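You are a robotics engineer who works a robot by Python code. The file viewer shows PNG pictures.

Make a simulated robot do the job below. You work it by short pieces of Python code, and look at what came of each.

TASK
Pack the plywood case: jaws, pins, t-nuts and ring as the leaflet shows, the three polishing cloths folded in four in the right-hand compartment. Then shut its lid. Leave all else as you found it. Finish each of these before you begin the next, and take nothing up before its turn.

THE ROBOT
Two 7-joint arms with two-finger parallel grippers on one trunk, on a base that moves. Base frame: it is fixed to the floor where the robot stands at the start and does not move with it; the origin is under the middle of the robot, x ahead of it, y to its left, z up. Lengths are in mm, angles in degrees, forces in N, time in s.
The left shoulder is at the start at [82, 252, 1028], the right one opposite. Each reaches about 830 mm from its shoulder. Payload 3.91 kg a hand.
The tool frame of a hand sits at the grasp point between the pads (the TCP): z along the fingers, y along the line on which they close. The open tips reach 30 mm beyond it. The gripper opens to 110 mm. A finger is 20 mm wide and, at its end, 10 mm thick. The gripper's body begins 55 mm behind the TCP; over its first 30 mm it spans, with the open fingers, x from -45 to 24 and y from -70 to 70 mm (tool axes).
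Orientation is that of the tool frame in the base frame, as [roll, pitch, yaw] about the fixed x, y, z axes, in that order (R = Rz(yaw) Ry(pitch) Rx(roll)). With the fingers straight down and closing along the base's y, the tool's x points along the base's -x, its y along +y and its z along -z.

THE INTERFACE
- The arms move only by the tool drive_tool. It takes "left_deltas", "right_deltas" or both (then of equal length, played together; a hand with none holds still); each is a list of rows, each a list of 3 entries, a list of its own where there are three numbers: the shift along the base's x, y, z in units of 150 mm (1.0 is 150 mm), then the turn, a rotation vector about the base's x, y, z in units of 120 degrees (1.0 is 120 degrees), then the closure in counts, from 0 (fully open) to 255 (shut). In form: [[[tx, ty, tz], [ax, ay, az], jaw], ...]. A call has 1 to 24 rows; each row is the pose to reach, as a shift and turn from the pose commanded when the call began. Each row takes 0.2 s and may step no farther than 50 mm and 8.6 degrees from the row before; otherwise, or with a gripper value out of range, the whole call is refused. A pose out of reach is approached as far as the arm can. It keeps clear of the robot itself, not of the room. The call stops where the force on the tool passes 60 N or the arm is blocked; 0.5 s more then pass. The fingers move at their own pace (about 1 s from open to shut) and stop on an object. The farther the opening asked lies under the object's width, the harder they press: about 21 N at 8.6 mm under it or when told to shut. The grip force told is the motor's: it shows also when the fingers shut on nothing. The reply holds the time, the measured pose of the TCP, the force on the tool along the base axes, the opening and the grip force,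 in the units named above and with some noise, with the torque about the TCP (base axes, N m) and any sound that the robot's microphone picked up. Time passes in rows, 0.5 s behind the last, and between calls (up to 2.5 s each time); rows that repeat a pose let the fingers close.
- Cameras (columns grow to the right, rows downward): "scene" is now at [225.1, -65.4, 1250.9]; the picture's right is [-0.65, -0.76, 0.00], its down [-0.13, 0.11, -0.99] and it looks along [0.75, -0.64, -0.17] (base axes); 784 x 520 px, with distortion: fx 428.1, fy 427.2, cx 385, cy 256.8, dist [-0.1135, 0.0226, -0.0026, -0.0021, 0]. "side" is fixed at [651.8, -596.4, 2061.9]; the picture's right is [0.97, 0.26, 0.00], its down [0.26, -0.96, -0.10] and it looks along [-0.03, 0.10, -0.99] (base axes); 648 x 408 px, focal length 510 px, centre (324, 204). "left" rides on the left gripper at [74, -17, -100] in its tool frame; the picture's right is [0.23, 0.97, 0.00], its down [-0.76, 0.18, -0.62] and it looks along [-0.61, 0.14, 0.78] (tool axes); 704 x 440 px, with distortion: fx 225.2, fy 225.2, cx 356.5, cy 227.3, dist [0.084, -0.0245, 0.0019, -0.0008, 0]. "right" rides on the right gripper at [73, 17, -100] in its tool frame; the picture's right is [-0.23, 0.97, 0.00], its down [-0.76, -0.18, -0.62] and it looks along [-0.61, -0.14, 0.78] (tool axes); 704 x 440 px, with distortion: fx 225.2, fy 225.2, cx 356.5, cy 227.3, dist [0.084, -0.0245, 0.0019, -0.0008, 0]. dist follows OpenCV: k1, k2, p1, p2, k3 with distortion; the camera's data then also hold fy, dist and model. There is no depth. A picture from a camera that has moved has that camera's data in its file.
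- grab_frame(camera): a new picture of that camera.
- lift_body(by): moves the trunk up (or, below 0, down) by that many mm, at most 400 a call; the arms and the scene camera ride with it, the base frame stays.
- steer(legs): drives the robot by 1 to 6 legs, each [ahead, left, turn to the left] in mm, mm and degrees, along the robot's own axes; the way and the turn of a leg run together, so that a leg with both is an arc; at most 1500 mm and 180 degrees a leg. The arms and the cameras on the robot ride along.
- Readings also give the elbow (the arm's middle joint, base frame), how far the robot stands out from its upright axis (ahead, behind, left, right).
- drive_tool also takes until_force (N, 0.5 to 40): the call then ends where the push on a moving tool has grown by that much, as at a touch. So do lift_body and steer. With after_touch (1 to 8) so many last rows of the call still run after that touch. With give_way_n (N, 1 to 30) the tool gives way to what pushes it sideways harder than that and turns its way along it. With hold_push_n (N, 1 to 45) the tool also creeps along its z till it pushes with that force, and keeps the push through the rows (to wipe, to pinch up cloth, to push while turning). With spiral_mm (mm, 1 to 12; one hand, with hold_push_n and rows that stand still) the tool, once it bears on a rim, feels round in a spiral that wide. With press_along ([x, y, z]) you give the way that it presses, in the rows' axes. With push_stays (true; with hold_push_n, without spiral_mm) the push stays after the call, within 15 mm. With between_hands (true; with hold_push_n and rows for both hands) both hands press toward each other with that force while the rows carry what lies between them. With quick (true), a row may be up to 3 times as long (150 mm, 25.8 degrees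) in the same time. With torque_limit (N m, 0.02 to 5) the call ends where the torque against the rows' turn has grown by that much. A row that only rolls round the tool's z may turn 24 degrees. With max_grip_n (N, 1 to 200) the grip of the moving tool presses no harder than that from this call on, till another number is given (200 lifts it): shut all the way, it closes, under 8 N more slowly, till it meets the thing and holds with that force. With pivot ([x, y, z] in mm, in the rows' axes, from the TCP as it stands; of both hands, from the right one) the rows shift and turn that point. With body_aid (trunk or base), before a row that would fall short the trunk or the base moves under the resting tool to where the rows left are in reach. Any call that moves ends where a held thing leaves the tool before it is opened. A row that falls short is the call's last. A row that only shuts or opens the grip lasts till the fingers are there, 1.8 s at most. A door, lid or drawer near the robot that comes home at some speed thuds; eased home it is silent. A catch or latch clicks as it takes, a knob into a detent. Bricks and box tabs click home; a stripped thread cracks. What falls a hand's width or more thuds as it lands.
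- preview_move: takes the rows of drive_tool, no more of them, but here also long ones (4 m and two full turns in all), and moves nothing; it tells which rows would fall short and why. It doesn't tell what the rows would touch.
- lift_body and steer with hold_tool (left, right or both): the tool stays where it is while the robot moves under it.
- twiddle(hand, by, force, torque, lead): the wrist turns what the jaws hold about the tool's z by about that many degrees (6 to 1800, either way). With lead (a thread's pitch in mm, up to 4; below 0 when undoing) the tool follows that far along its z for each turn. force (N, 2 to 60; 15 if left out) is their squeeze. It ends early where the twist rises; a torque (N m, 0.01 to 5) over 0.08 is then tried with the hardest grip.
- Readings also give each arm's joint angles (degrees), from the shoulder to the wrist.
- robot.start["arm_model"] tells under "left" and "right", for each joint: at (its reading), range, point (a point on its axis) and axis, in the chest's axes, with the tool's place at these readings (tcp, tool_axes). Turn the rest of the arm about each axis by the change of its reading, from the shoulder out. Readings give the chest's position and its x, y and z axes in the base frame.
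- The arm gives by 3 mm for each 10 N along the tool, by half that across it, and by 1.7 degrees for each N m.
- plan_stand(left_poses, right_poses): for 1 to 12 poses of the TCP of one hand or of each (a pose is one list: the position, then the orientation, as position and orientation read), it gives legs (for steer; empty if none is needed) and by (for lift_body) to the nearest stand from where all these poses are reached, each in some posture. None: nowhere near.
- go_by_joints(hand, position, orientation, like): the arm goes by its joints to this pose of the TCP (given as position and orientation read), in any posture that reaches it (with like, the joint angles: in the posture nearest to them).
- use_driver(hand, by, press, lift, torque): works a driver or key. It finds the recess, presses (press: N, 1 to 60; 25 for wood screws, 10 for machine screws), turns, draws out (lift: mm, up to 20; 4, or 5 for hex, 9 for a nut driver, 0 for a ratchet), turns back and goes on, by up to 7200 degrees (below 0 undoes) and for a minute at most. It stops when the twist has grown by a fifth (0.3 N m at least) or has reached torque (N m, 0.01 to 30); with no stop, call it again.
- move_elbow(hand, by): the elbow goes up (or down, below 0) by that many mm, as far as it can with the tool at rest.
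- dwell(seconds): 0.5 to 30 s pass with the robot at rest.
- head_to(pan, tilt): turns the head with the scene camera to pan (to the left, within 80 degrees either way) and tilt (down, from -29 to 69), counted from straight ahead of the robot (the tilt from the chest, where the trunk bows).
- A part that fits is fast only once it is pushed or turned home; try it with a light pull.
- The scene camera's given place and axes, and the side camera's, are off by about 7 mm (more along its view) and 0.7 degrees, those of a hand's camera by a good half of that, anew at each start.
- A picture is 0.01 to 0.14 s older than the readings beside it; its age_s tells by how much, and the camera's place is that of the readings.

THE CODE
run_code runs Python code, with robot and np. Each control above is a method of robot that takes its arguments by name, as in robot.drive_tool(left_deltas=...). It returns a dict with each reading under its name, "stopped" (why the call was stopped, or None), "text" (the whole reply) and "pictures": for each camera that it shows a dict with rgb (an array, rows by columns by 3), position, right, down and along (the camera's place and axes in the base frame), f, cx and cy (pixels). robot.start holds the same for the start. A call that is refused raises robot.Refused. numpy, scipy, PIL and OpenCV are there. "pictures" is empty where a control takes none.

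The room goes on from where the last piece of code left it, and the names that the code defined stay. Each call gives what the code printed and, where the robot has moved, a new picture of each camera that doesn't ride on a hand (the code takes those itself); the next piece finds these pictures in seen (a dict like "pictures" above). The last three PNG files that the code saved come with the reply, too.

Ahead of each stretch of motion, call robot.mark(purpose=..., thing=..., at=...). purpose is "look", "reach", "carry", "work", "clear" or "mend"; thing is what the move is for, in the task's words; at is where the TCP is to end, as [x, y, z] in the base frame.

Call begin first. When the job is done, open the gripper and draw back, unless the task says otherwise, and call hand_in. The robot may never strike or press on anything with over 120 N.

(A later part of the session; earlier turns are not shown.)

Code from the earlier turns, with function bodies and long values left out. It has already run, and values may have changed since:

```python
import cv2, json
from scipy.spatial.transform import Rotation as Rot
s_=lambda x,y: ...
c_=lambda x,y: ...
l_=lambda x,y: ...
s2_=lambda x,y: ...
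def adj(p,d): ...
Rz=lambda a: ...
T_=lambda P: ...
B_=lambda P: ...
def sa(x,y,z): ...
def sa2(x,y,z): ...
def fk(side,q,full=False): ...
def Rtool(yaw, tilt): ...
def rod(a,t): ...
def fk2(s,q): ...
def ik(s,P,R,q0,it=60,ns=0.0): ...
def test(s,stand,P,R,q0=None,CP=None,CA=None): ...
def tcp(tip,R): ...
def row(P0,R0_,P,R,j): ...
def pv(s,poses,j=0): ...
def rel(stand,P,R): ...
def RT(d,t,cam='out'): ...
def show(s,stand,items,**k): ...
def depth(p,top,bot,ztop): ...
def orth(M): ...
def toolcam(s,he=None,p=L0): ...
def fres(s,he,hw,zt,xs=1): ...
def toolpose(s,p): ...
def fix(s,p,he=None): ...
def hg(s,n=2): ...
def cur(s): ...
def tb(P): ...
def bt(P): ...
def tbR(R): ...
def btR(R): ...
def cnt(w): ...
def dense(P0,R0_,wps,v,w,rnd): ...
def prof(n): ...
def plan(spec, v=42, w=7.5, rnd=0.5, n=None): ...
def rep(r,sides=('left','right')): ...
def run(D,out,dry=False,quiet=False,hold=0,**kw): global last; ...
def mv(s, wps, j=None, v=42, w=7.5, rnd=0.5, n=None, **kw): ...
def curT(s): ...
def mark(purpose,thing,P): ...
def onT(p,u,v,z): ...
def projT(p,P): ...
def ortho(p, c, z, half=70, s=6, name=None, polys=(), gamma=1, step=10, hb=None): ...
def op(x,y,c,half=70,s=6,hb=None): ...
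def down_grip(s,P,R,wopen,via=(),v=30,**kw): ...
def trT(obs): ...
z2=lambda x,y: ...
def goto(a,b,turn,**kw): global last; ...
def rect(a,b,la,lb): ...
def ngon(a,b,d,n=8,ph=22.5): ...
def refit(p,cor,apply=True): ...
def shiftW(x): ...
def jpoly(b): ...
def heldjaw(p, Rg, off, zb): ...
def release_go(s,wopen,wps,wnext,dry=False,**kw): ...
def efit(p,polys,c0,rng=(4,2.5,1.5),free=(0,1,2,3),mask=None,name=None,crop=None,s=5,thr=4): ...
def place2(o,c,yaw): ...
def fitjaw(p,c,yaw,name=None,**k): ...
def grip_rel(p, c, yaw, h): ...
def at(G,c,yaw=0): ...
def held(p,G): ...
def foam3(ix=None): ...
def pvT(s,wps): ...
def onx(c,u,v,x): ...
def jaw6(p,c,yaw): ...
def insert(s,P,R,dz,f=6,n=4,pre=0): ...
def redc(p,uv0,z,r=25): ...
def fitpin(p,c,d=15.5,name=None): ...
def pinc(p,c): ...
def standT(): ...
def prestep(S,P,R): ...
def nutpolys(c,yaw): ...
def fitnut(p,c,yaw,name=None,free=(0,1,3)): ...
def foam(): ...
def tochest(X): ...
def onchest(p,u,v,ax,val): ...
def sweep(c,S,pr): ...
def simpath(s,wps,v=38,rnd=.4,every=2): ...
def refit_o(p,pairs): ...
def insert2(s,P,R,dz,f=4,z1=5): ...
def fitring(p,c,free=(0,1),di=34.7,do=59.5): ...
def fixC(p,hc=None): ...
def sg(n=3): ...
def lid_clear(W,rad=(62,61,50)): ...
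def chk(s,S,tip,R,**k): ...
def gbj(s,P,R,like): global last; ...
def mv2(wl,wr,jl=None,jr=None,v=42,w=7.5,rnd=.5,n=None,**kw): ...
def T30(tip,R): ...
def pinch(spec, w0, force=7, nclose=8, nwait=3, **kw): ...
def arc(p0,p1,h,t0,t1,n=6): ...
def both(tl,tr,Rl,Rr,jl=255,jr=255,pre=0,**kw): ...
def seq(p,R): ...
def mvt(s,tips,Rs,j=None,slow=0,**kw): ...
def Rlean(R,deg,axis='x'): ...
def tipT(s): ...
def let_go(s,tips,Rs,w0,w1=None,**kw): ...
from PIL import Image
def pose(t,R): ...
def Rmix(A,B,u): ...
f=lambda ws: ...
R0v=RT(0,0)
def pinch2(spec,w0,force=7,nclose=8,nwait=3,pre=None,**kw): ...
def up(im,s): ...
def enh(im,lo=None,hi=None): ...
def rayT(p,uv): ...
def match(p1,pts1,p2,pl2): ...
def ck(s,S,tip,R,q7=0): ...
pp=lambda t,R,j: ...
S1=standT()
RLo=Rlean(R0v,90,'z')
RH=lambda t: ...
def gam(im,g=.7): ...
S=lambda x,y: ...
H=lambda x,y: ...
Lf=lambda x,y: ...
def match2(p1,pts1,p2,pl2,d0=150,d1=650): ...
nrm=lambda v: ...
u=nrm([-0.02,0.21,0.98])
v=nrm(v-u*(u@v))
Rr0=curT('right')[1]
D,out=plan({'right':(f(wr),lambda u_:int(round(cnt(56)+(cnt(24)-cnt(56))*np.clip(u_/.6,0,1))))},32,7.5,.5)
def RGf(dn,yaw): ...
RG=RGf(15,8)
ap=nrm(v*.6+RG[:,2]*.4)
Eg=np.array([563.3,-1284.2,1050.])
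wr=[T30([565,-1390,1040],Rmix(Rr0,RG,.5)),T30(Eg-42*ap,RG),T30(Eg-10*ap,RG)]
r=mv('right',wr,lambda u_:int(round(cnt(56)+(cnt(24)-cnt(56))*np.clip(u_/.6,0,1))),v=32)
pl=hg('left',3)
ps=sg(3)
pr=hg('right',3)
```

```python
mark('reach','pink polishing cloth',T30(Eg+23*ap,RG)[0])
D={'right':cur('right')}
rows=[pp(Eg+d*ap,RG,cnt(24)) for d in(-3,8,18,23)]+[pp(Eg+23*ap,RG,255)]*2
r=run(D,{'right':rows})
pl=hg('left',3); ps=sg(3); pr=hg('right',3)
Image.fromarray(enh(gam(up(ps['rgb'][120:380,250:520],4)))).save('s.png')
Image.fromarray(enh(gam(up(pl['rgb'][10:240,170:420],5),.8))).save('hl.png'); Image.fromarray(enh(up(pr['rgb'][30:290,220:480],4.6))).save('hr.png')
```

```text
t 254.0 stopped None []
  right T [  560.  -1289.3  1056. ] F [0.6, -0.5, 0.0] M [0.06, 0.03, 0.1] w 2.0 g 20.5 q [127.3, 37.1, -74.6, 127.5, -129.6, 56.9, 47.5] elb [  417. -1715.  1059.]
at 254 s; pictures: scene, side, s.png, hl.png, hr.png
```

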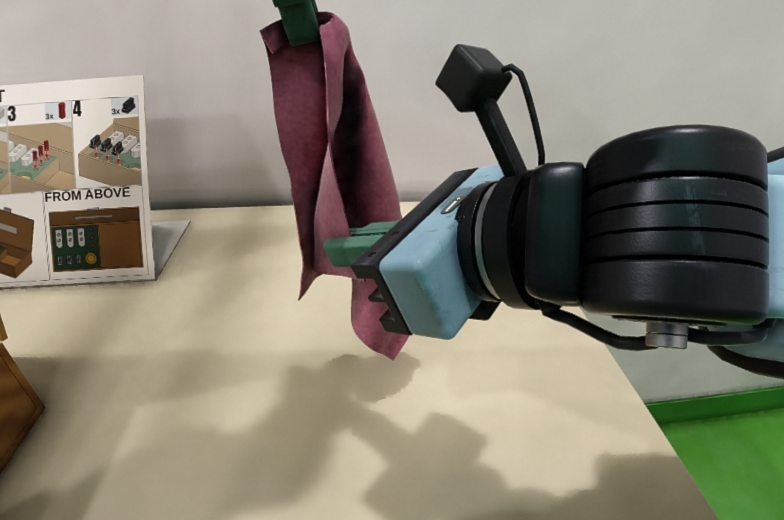

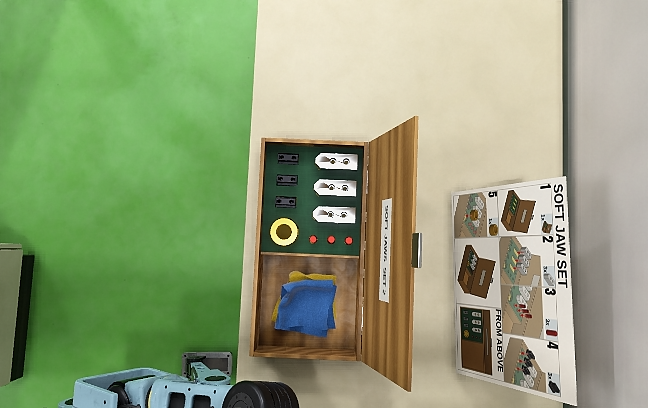

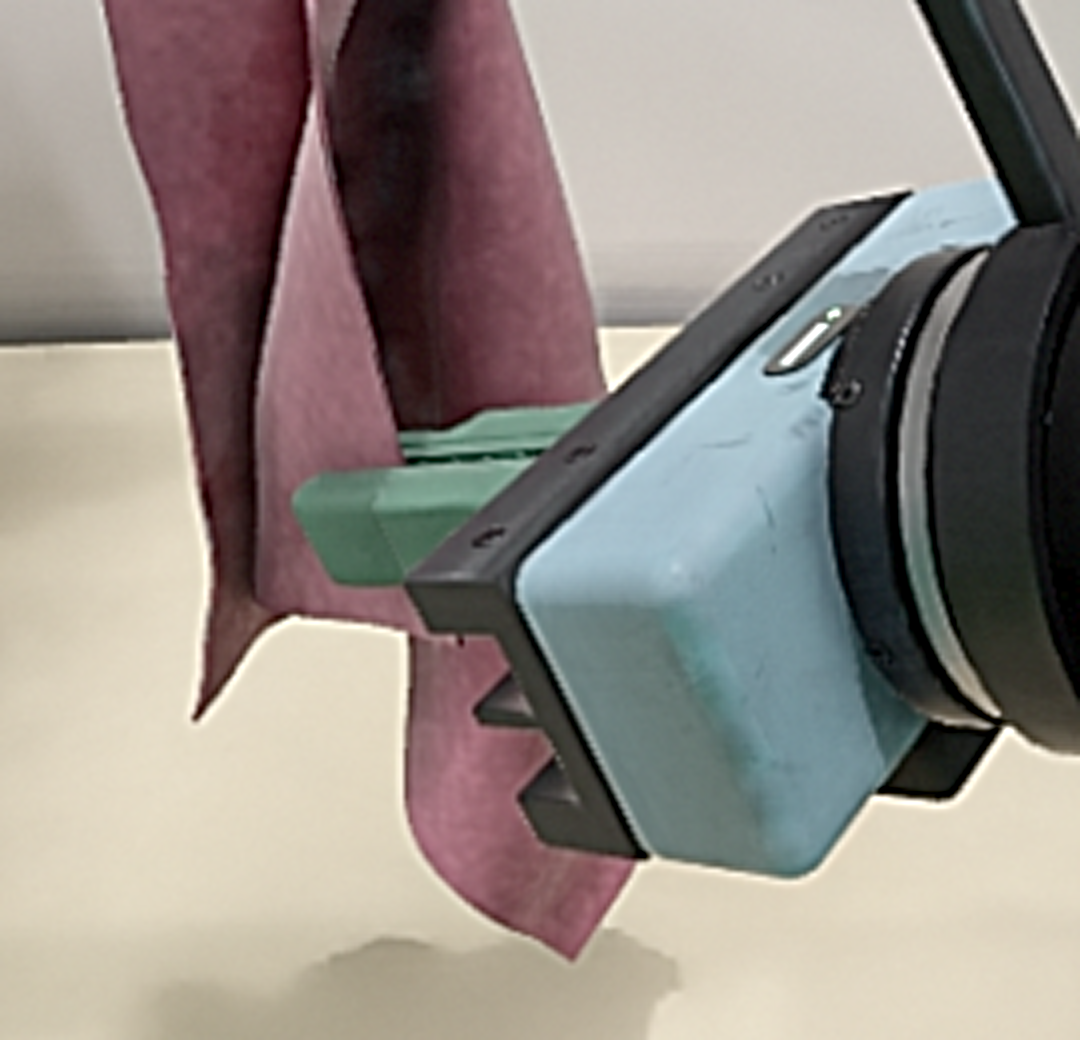

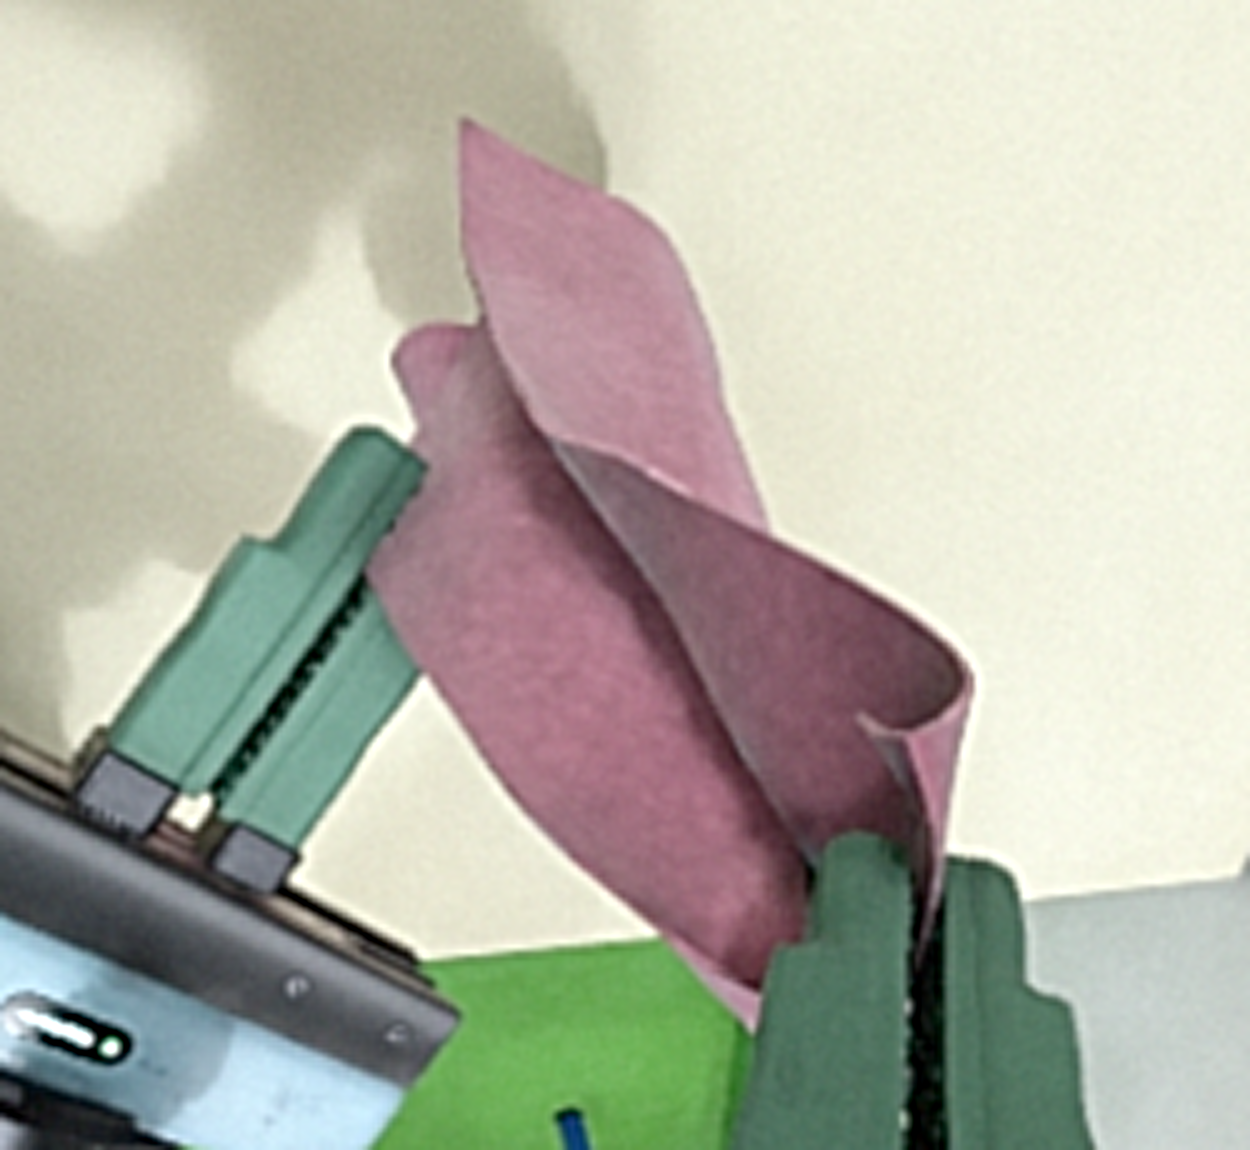

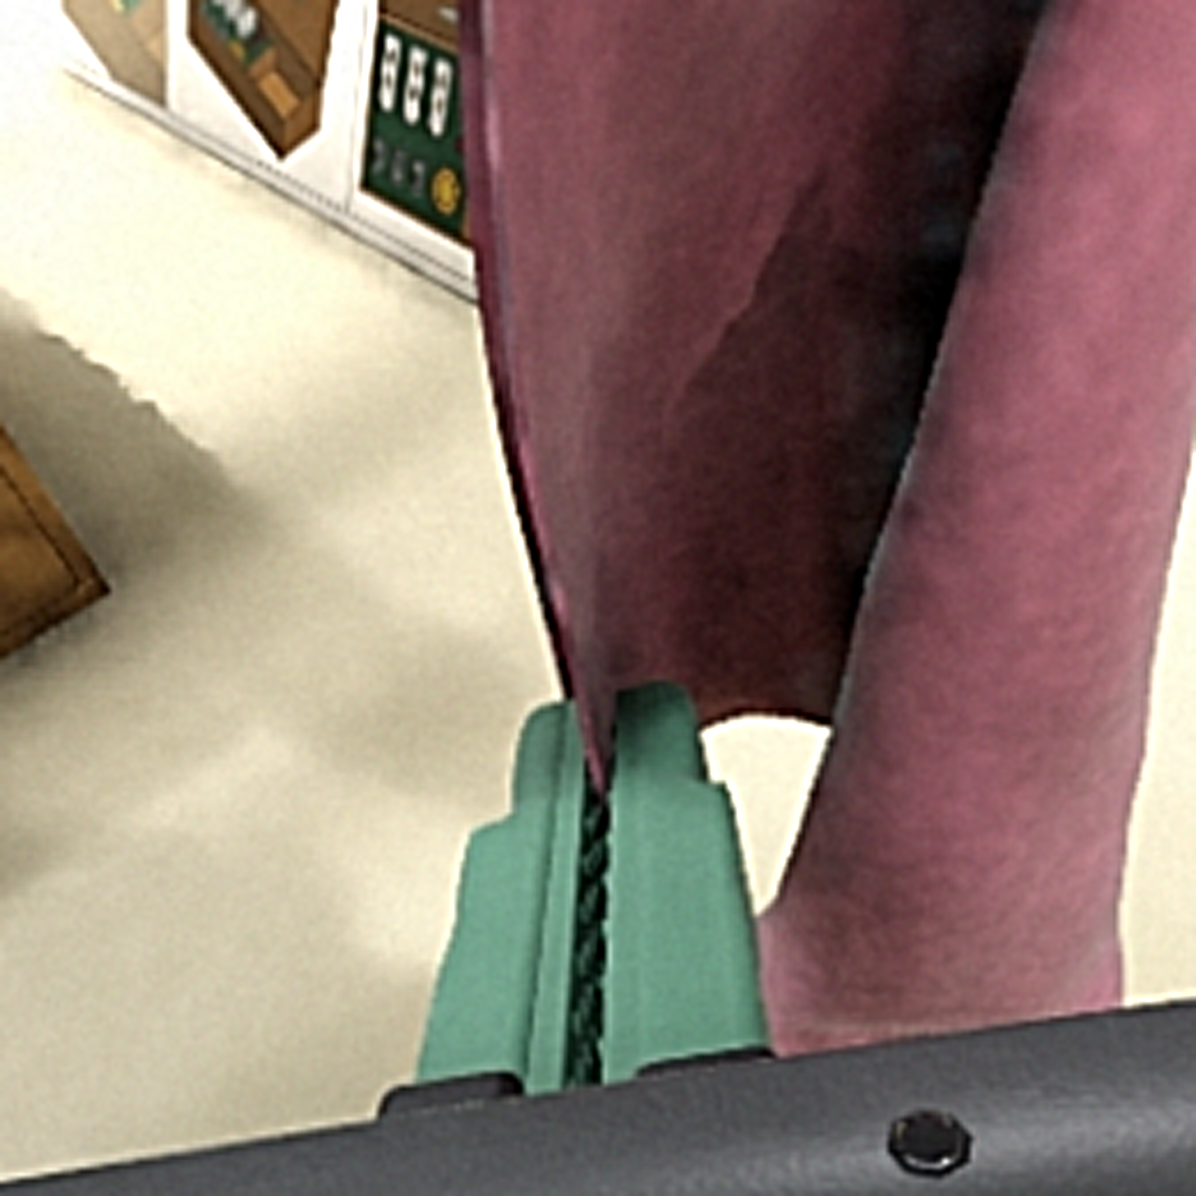

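```python
RLs=lambda fw:Rlean(Rlean(RLo,-6),-fw,'y'); RRs=lambda fw:Rlean(RT(90,0),-fw,'y')
tl=tipT('left')[0]; tr=tipT('right')[0]; Rl0=curT('left')[1]
wl=[T30([645,-1220,1160],Rmix(Rl0,RLs(18),.5)),T30([670,-1190,1103],RLs(18))]
wr=[T30([612,-1335,1100],Rmix(RG,RRs(18),.5)),T30([670,-1374,1114],RRs(18))]
D,out=plan({'left':(f(wl),255),'right':(f(wr),255)},24,6.5,.5)
for l,r_ in zip(out['left'],out['right']):
    a=l[0]+30*l[1][:,2]; b=r_[0]+30*r_[1][:,2]; cr=r_[0]+r_[1]@[73,17,-100]
    print(bt(a).round(),bt(b).round(),'d',np.linalg.norm(a-b).round(),'Rcam in L frame',(l[1].T@(cr-l[0])).round())
r=run(D,out,dry=True)
if 'every row is in reach' in r['text']:
    mark('work','pink polishing cloth',wl[-1][0])
    r=run(D,out)
    pl=hg('left',3); ps=sg(3); pr=hg('right',3)
    Image.fromarray(enh(gam(up(ps['rgb'][40:400,200:600],3)))).save('s.png')
    Image.fromarray(np.vstack([pl['rgb'],pr['rgb']]).astype(np.uint8)).save('h.png')
```

```text
[  621. -1253.  1185.] [  580. -1271.  1046.] d 146.0 Rcam in L frame [-87. -99.  19.]
[  624. -1249.  1182.] [  584. -1277.  1052.] d 139.0 Rcam in L frame [-94. -90.  10.]
[  629. -1242.  1176.] [  589. -1288.  1061.] d 131.0 Rcam in L frame [-103.  -77.   -6.]
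[  634. -1235.  1171.] [  595. -1300.  1070.] d 126.0 Rcam in L frame [-112.  -65.  -21.]
[  639. -1228.  1165.] [  601. -1311.  1080.] d 125.0 Rcam in L frame [-121.  -54.  -36.]
[  644. -1222.  1159.] [  606. -1323.  1090.] d 128.0 Rcam in L frame [-128.  -44.  -51.]
[  648. -1216.  1152.] [  613. -1333.  1098.] d 134.0 Rcam in L frame [-132.  -33.  -64.]
[  652. -1211.  1144.] [  622. -1341.  1102.] d 140.0 Rcam in L frame [-132.  -22.  -73.]
[  656. -1207.  1135.] [  632. -1348.  1104.] d 146.0 Rcam in L frame [-130.  -12.  -80.]
[  660. -1202.  1127.] [  642. -1355.  1106.] d 155.0 Rcam in L frame [-129.   -2.  -86.]
[  663. -1198.  1118.] [  652. -1361.  1109.] d 164.0 Rcam in L frame [-127.    7.  -91.]
[  667. -1194.  1110.] [  662. -1368.  1112.] d 175.0 Rcam in L frame [-126.   15.  -95.]
[  669. -1191.  1105.] [  668. -1373.  1113.] d 182.0 Rcam in L frame [-125.   19.  -97.]
[  670. -1190.  1103.] [  670. -1374.  1114.] d 184.0 Rcam in L frame [-125.   20.  -98.]
14 rows: every row is in reach
t 257.3 stopped None []
  left T [  660.7 -1185.8  1130.5] F [0.0, -0.2, -0.7] M [0.01, -0.03, 0.0] w 2.6 g 9.7 q [150.5, 20.1, -82.4, 71.3, -82.0, 97.6, 143.3] elb [ 428. -946. 1181.]
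  right T [  660.8 -1374.9  1142.2] F [0.3, -0.4, -0.6] M [0.11, 0.03, 0.0] w 2.0 g 20.8 q [152.9, 14.6, -84.3, 65.4, -83.7, 102.0, -38.1] elb [  424. -1592.  1196.]
at 258 s; pictures: scene, side, s.png, h.png
```

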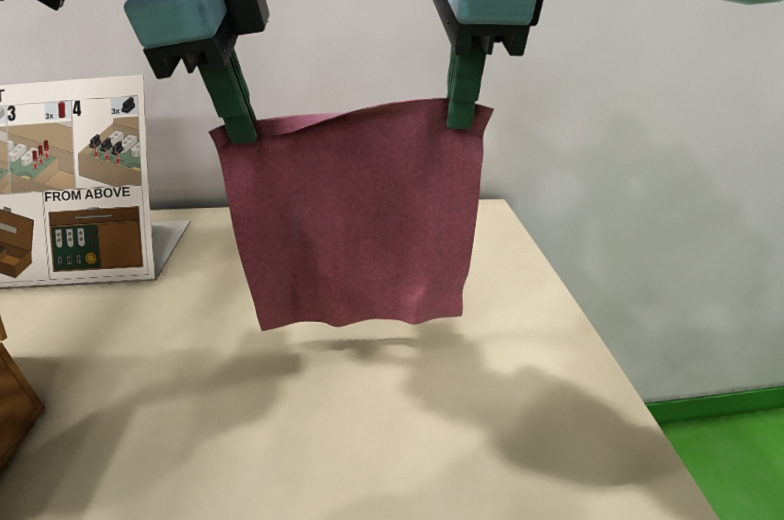

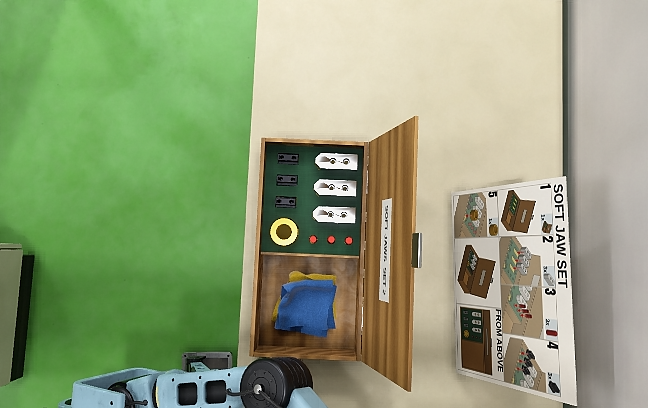

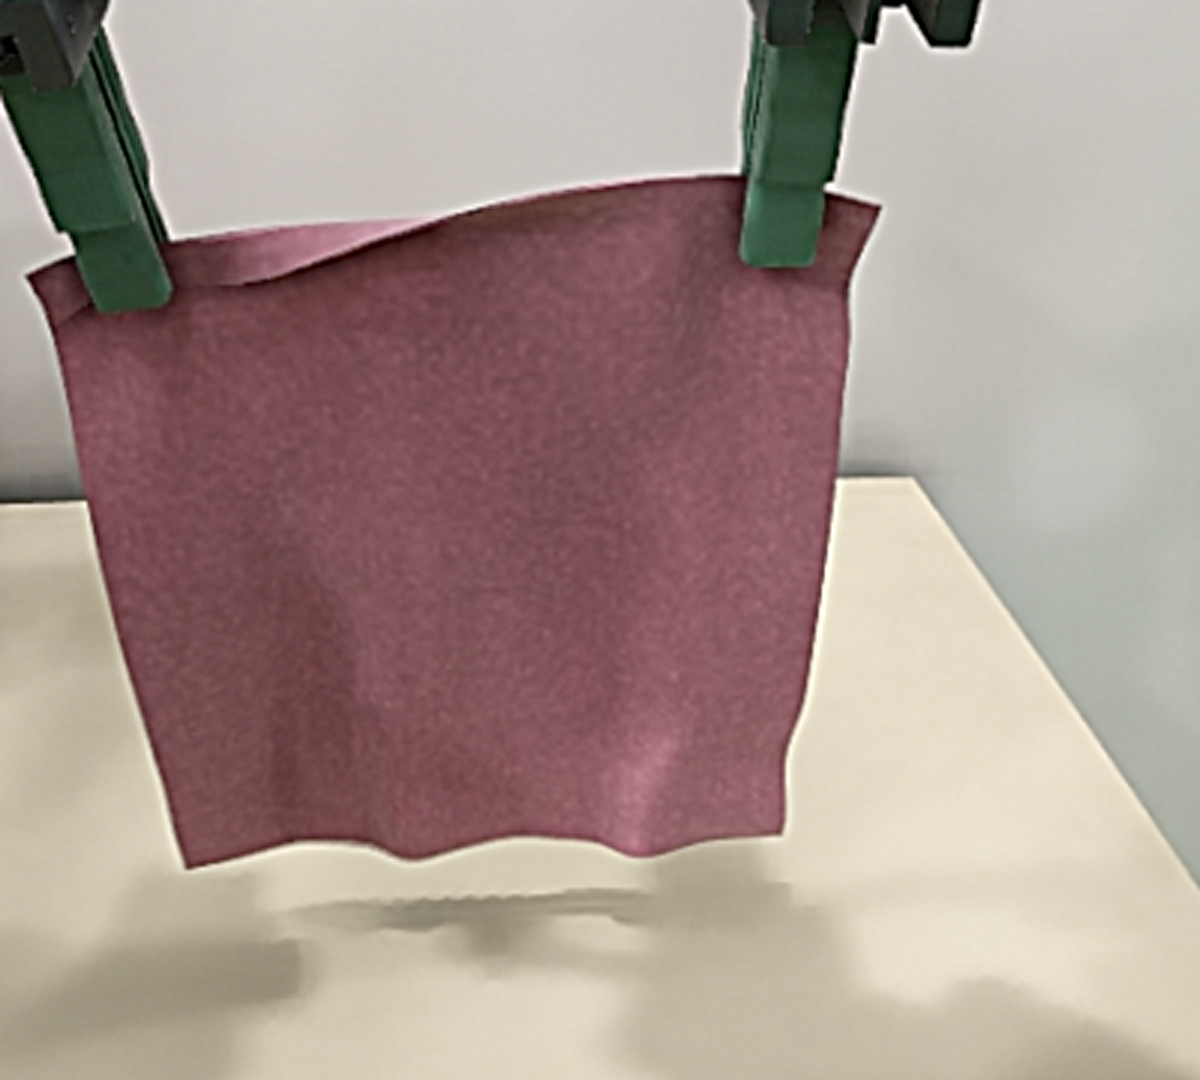

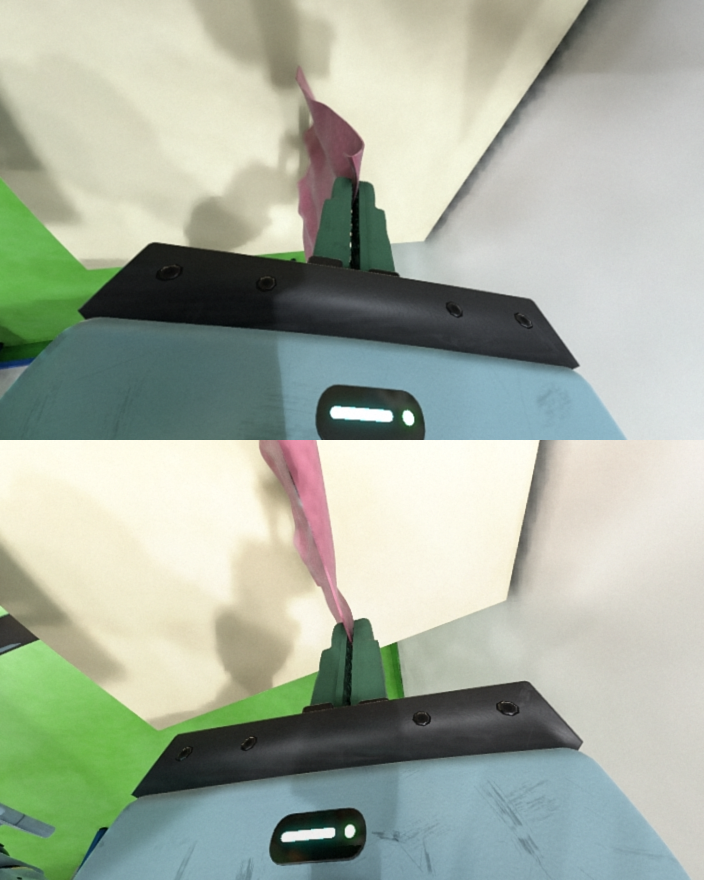

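```python
wl=[T30([642,-1190,1068],RLs(16)),T30([560,-1190,995],RLs(8)),T30([492,-1190,936],RLs(0))]
wr=[T30([642,-1375,1079],RRs(16)),T30([560,-1375,1006],RRs(8)),T30([492,-1375,946],RRs(0))]
D,out=plan({'left':(f(wl),255),'right':(f(wr),255)},24,6.5,.5)
r=run(D,out,dry=True)
if 'every row is in reach' in r['text']:
    mark('work','pink polishing cloth',wl[-1][0])
    r=run(D,out)
    pl=hg('left',3); ps=sg(3); pr=hg('right',3)
    ortho(ps,(570,-1283),856,130,3,'o.png',step=20,hb=180)
    Image.fromarray(np.vstack([pl['rgb'],pr['rgb']]).astype(np.uint8)).save('h.png')
    a=ortho(pl,(560,-1200),856,110,2.8,step=10,hb=100); b=ortho(pr,(560,-1360),856,110,2.8,step=10,hb=100)
    Image.fromarray(np.hstack([a,b])).save('o2.png')
```

```text
13 rows: every row is in reach
t 262.1 stopped None []
  left T [  492.8 -1185.5   965.4] F [0.1, -0.6, -0.5] M [-0.02, -0.02, 0.0] w 2.6 g 9.2 q [139.8, 34.4, -86.4, 114.4, -72.0, 90.3, 171.9] elb [ 421. -870. 1115.]
  right T [  492.4 -1375.1   976.6] F [0.0, 0.0, -0.1] M [0.11, -0.01, 0.0] w 2.0 g 21.4 q [140.8, 29.3, -85.6, 111.1, -71.7, 96.3, -7.3] elb [  427. -1674.  1124.]
at 262 s; pictures: scene, side, o.png, h.png, o2.png
```

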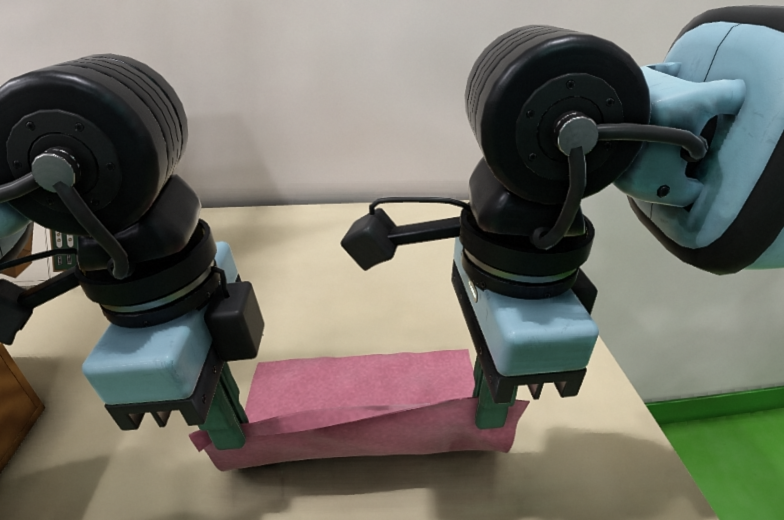

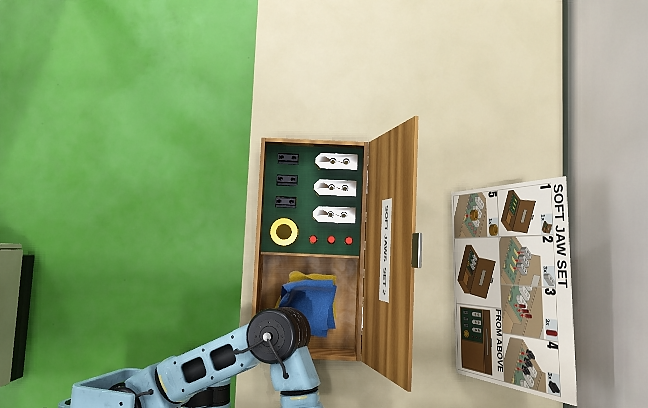

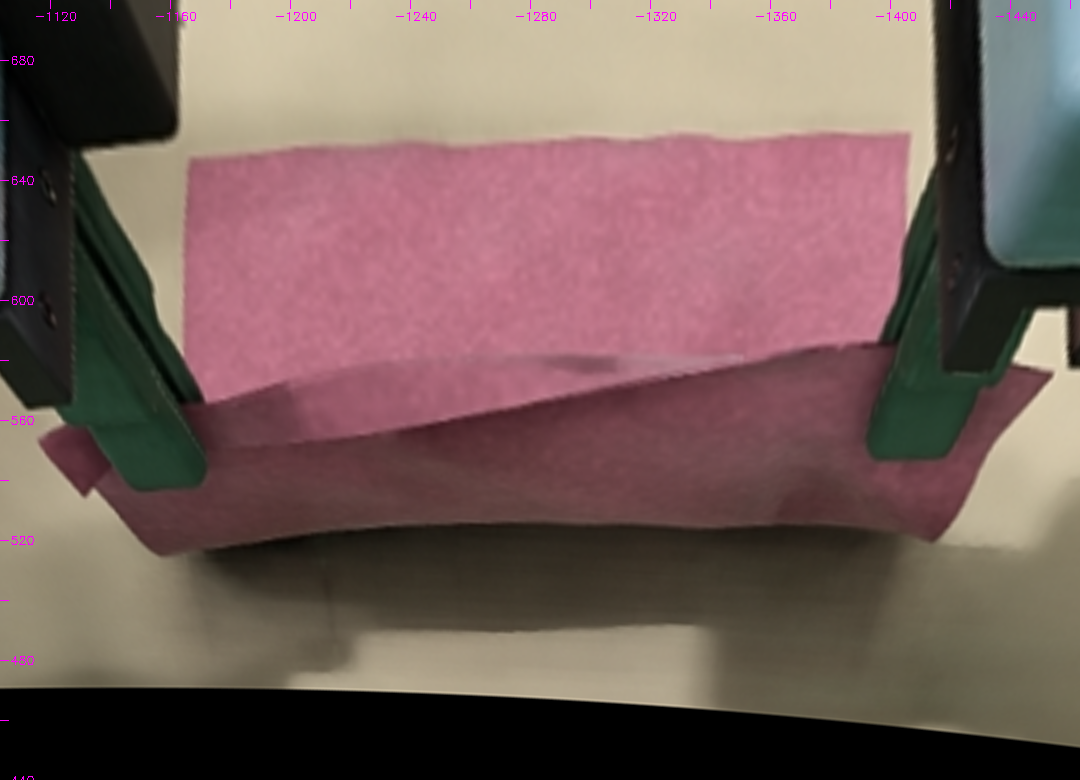

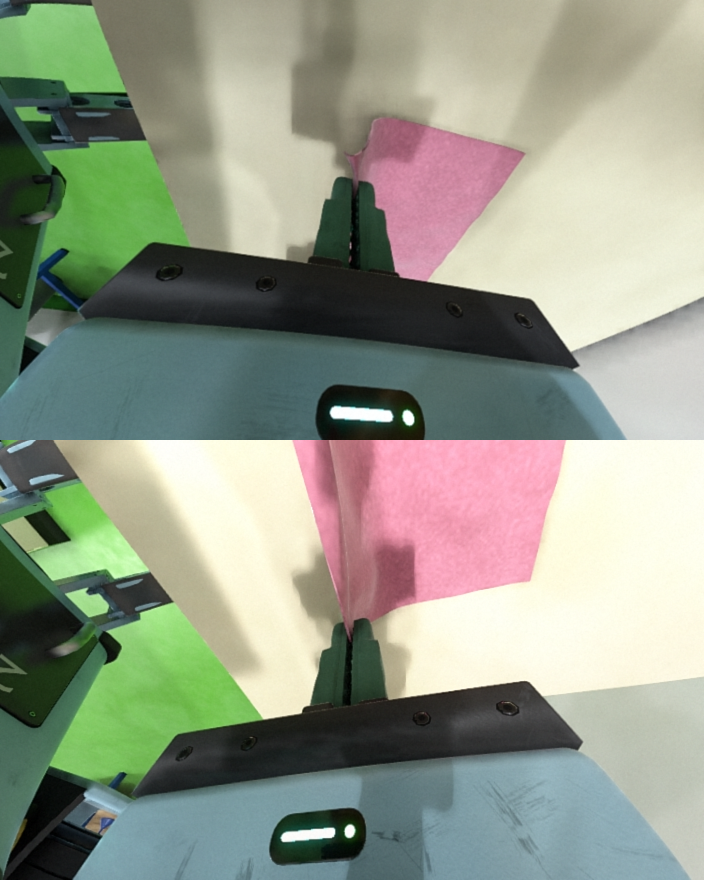

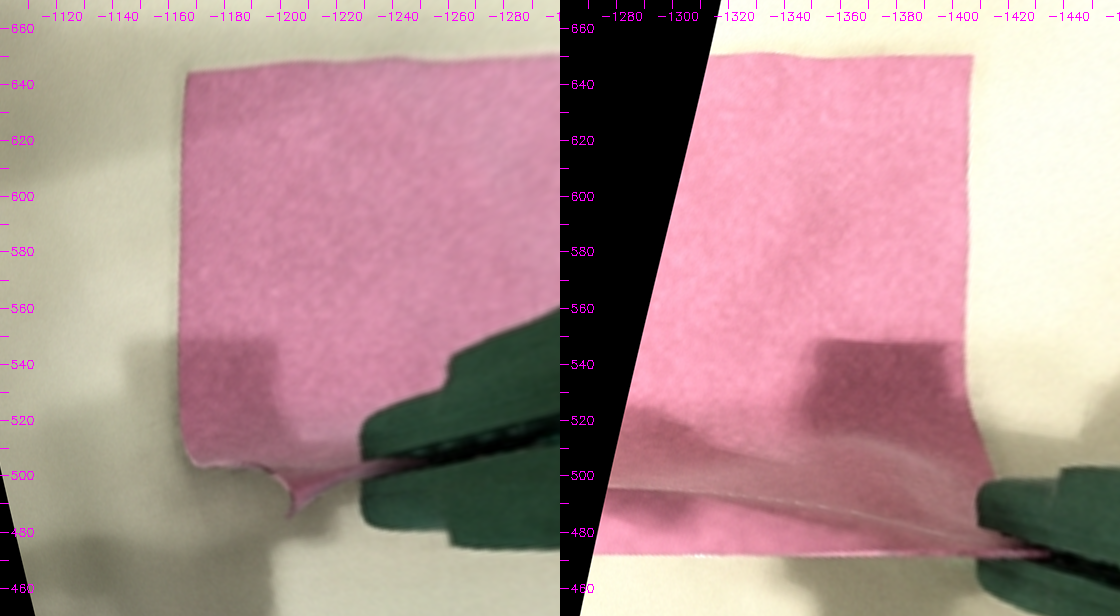

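```python
wl=[T30([528,-1191,938],RLs(0)),T30([572,-1192,918],RLs(-2)),T30([601,-1193,888],RLs(-5)),T30([607,-1193,869],RLs(-5))]
wr=[T30([532,-1376,947],RRs(0)),T30([581,-1377,924],RRs(-3)),T30([614,-1378,890],RRs(-8)),T30([621,-1378,869],RRs(-8))]
simpath('left',wl,every=3)
D,out=plan({'left':(f(wl),255),'right':(f(wr),255)},22,6.5,.5)
r=run(D,out,dry=True)
if 'every row is in reach' in r['text']:
    mark('work','pink polishing cloth',wl[-1][0])
    r=run(D,out)
    pl=hg('left',3); ps=sg(3); pr=hg('right',3)
    ortho(ps,(590,-1283),856,110,3,'o.png',step=20,hb=180)
    Image.fromarray(np.vstack([pl['rgb'],pr['rgb']]).astype(np.uint8)).save('h.png')
    a=ortho(pl,(590,-1200),856,90,3,step=10,hb=90); b=ortho(pr,(590,-1360),856,90,3,step=10,hb=90)
    Image.fromarray(np.hstack([a,b])).save('o2.png')
```

```text
0 [  499. -1187.   966.] 0 [144.  34. -92. 113. -70.  86. 170.] elb [ 416. -872. 1135.] cam [  482. -1104.  1059.] [156, 131, 206]
3 [  576. -1189.   943.] 0 [141.  29. -97.  95. -70.  86. 156.] elb [ 434. -900. 1122.] cam [  563. -1105.  1036.] [135, 90, 176]
6 [  610. -1190.   899.] 0 [136.  25. -98.  86. -72.  85. 150.] elb [ 448. -918. 1095.] cam [  600. -1106.   992.] [114, 66, 170]
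10 rows: every row is in reach
t 264.6 stopped None []
  left T [  609.4 -1188.6   898.5] F [0.1, -0.1, -0.6] M [0.0, 0.01, 0.01] w 2.6 g 9.8 q [130.6, 25.8, -90.1, 86.1, -76.8, 90.2, 151.1] elb [ 452. -915. 1068.]
  right T [  625.5 -1378.5   898.8] F [0.5, -0.7, -0.7] M [0.12, 0.06, -0.02] w 2.0 g 21.4 q [131.1, 19.2, -91.5, 76.2, -77.3, 96.8, -32.7] elb [  459. -1618.  1071.]
at 265 s; pictures: scene, side, o.png, h.png, o2.png
```

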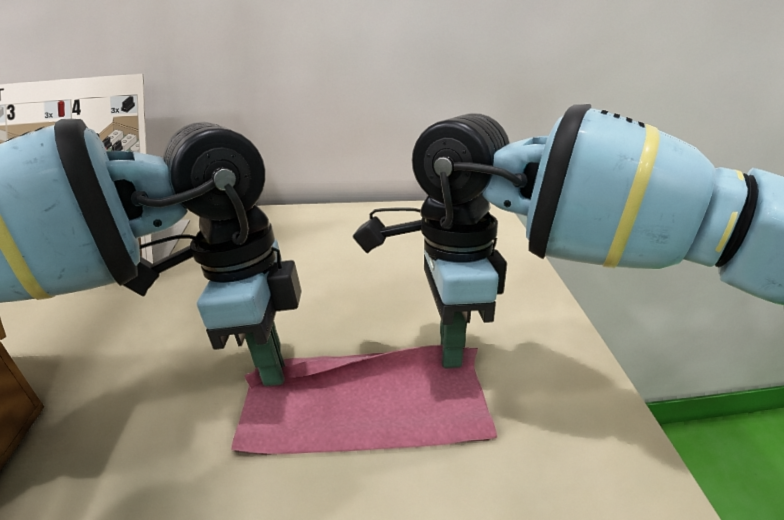

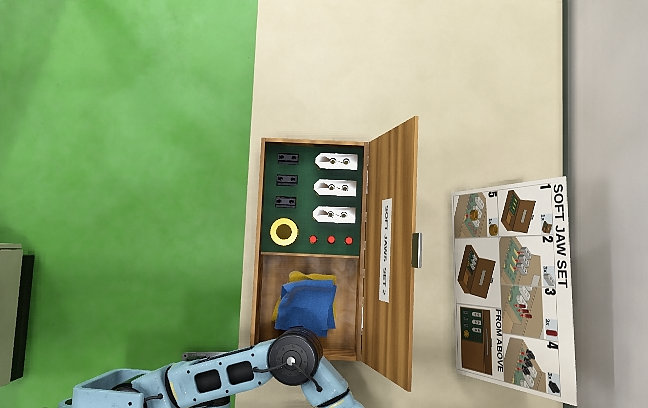

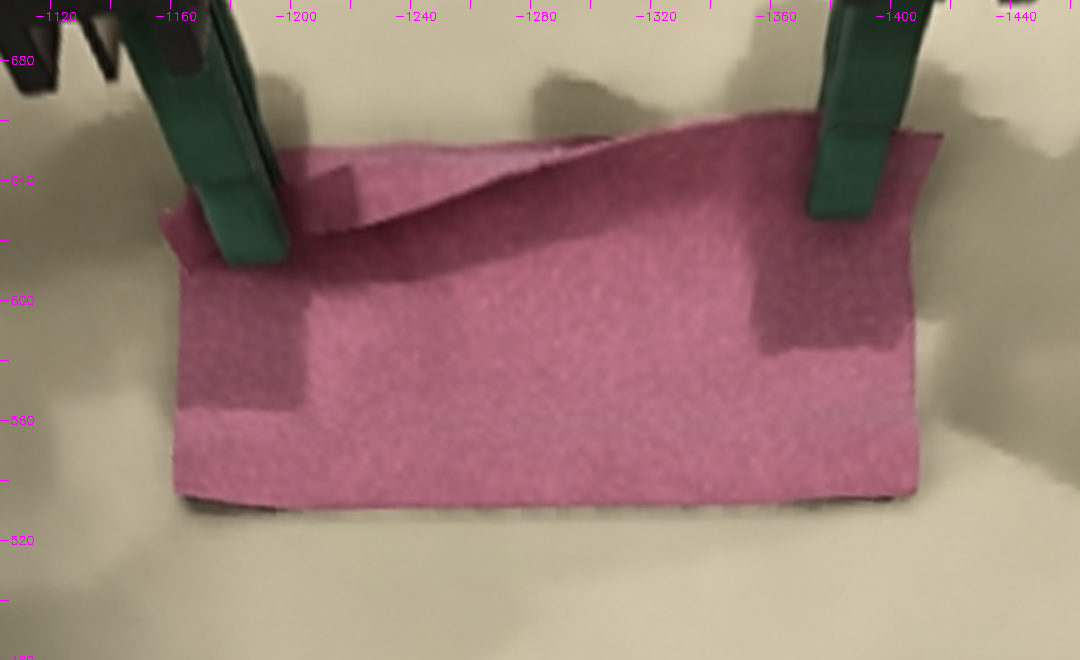

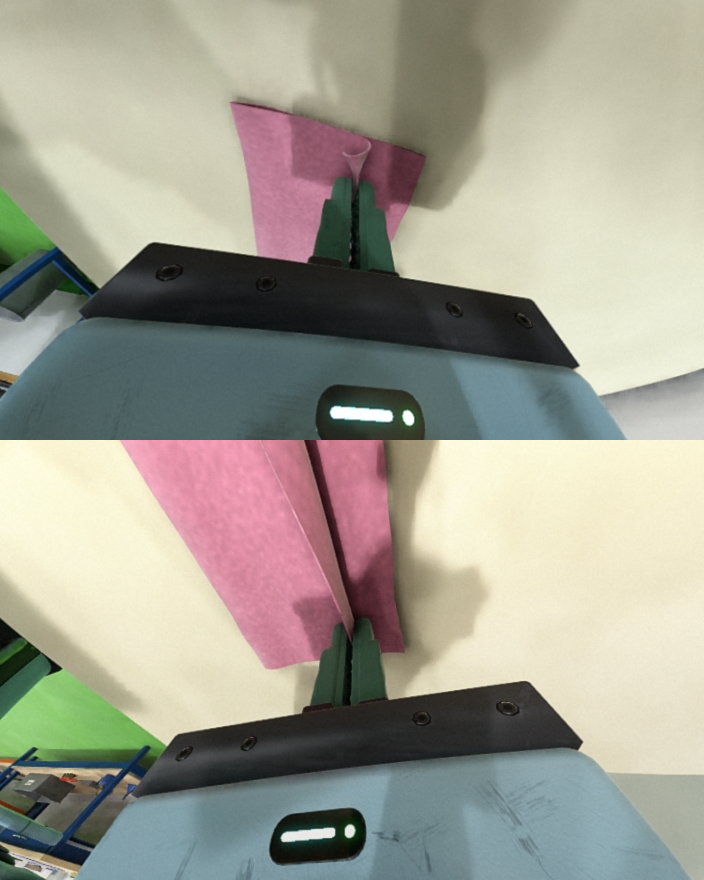

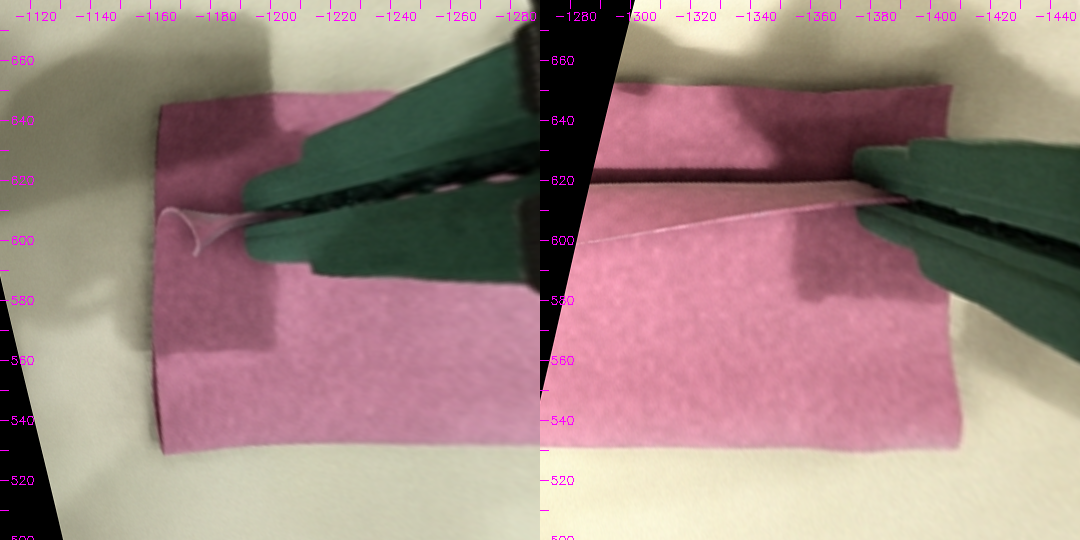

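```python
tl0=tipT('left')[0]; tr0=tipT('right')[0]; Rl0=curT('left')[1]; Rr0=curT('right')[1]
wl=[T30(tl0+[16,0,6],Rl0),T30(tl0+[20,-3,34],Rl0),T30([610,-1235,915],Rmix(Rl0,R0v,.45)),T30([592,-1286,900],Rmix(Rl0,R0v,.92)),T30([590,-1292,888],R0v)]
wr=[T30(tr0+[12,0,6],Rr0),T30(tr0+[15,-2,36],Rr0),T30([600,-1440,960],RT(90,8)),T30([540,-1530,1000],RT(90,12))]
D,out=plan({'left':(f(wl),lambda u:int(round(cnt(34)+(cnt(60)-cnt(34))*np.clip((u-.35)/.4,0,1)))),'right':(f(wr),cnt(34))},36,7.5,.4)
for s in out: out[s]=[(D[s][0],D[s][1],cnt(34)),(D[s][0]+[0,0,.5],D[s][1],cnt(34))]+out[s]
for l,r_ in zip(out['left'],out['right']):
    cr=r_[0]+r_[1]@[73,17,-100]
    print(bt(l[0]+30*l[1][:,2]).round(),bt(r_[0]+30*r_[1][:,2]).round(),(l[1].T@(cr-l[0])).round())
r=run(D,out,dry=True)
if 'every row is in reach' in r['text']:
    mark('clear','pink polishing cloth',wl[-1][0])
    r=run(D,out)
    ps=sg(2); ortho(ps,(590,-1283),856,110,3,'o.png',step=20,hb=180)
    pl=hg('left',2)
    ortho(pl,(590,-1285),857,100,3,'o2.png',step=10,hb=170)
```

```text
[  606. -1193.   869.] [  621. -1378.   869.] [-125.   38.  -87.]
[  606. -1193.   870.] [  621. -1378.   869.] [-125.   38.  -87.]
[  612. -1193.   873.] [  624. -1378.   871.] [-124.   35.  -86.]
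[  622. -1195.   887.] [  629. -1379.   879.] [-123.   31.  -79.]
[  625. -1200.   904.] [  634. -1381.   894.] [-117.   41.  -79.]
[  622. -1207.   907.] [  632. -1387.   909.] [-112.   53.  -94.]
[  619. -1214.   909.] [  626. -1398.   921.] [-113.   63. -106.]
[  616. -1221.   911.] [  618. -1410.   932.] [-114.   72. -118.]
[  613. -1228.   913.] [  611. -1422.   943.] [-115.   84. -130.]
[  610. -1235.   914.] [  604. -1434.   953.] [-114.   97. -141.]
[  607. -1243.   912.] [  595. -1447.   962.] [-109.  111. -154.]
[  604. -1252.   910.] [  586. -1461.   969.] [-102.  125. -165.]
[  601. -1261.   907.] [  576. -1475.   976.] [ -92.  140. -176.]
[  598. -1270.   905.] [  567. -1490.   982.] [ -80.  155. -186.]
[  594. -1279.   902.] [  557. -1504.   988.] [ -65.  169. -197.]
[  592. -1287.   897.] [  548. -1518.   995.] [ -48.  182. -209.]
[  590. -1291.   890.] [  542. -1527.   999.] [ -37.  191. -220.]
[  590. -1292.   888.] [  540. -1530.  1000.] [ -33.  194. -224.]
18 rows: every row is in reach
t 269.0 stopped None []
  left T [  590.4 -1290.9   917.4] F [-0.1, -0.1, -0.8] M [0.01, 0.0, 0.02] w 58.3 g 0.0 q [131.2, 9.5, -87.3, 81.2, -83.4, 94.7, 72.4] elb [  470. -1007.  1078.]
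  right T [  540.2 -1537.1  1029.9] F [-0.2, -0.4, 0.0] M [0.08, -0.03, -0.02] w 34.1 g 0.0 q [139.6, 53.7, -78.8, 103.3, -67.1, 100.9, -35.0] elb [  346. -1787.  1100.]
at 269 s; pictures: scene, side, o.png, o2.png
```

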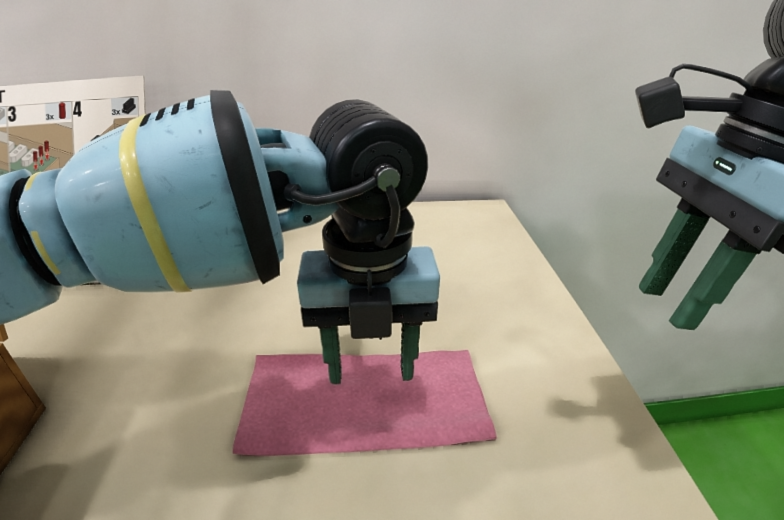

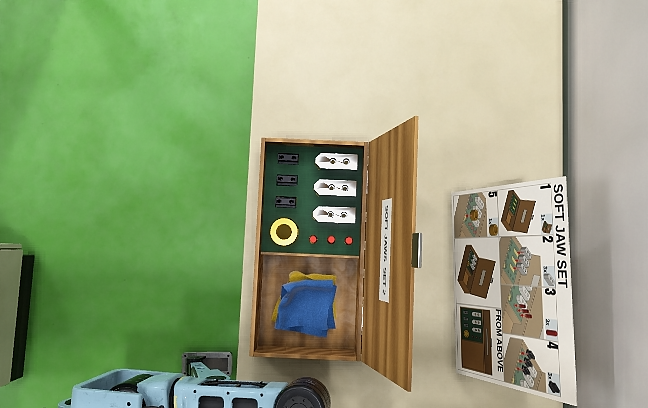

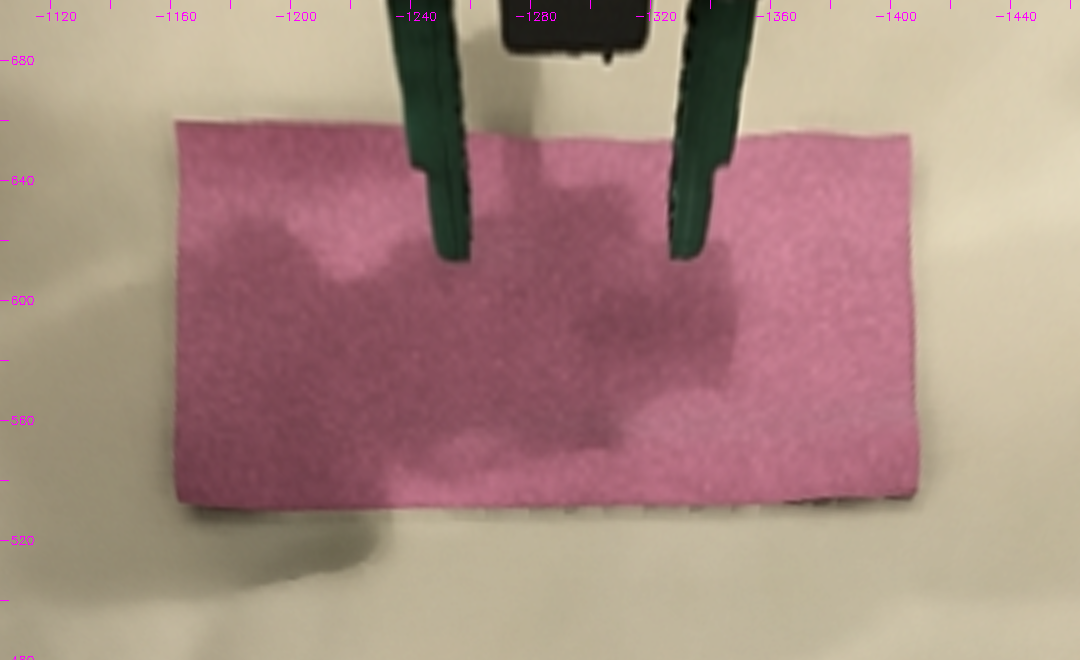

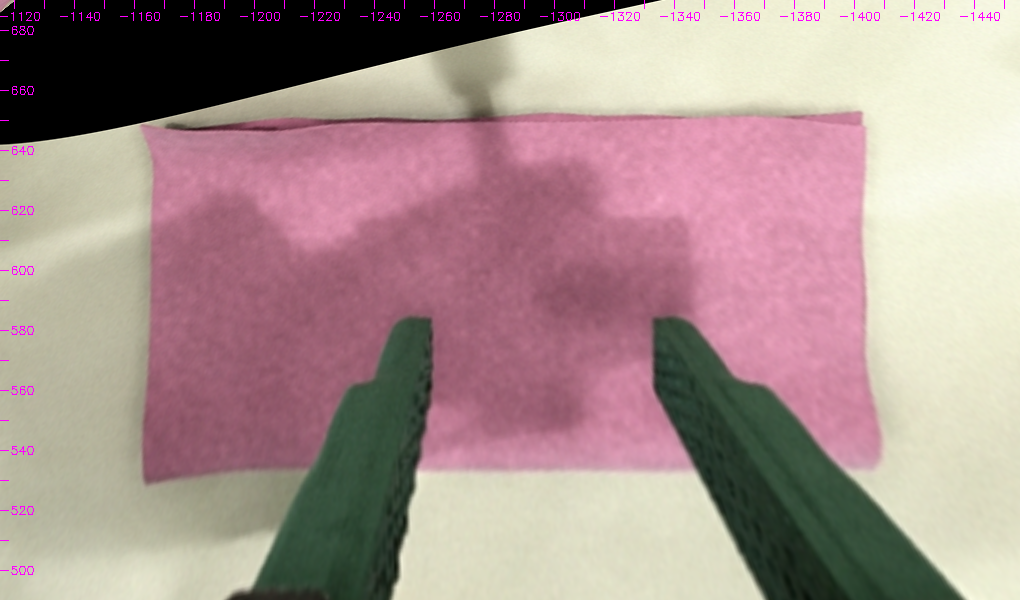

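```python
mark('reach','pink polishing cloth',[591,-1290,886])
Rb3=Rlean(R0v,0.8,'z')
r=pinch({'left':((591,-1290,861),Rb3)},58,force=8,nclose=6,nwait=2)
ps=sg(2); ortho(ps,(590,-1283),856,110,3,'o.png',step=20,hb=180)
pl=hg('left',2)
Image.fromarray(cv2.resize(pl['rgb'][0:300,100:600],None,fx=2.4,fy=2.4,interpolation=cv2.INTER_CUBIC).astype(np.uint8)).save('h.png')
ortho(pl,(590,-1285),857,100,3,'o2.png',step=10,hb=170)
```

```text
t 272.4 stopped None []
  left T [  591.3 -1288.7   882.7] F [-0.4, -0.6, 7.7] M [0.01, 0.0, 0.01] w 12.1 g 20.2 q [128.2, 10.3, -89.2, 82.8, -86.4, 91.7, 73.9] elb [  472. -1003.  1060.]
left tip [  591.  -1290.    853.3]
at 272 s; pictures: scene, side, o.png, h.png, o2.png
```

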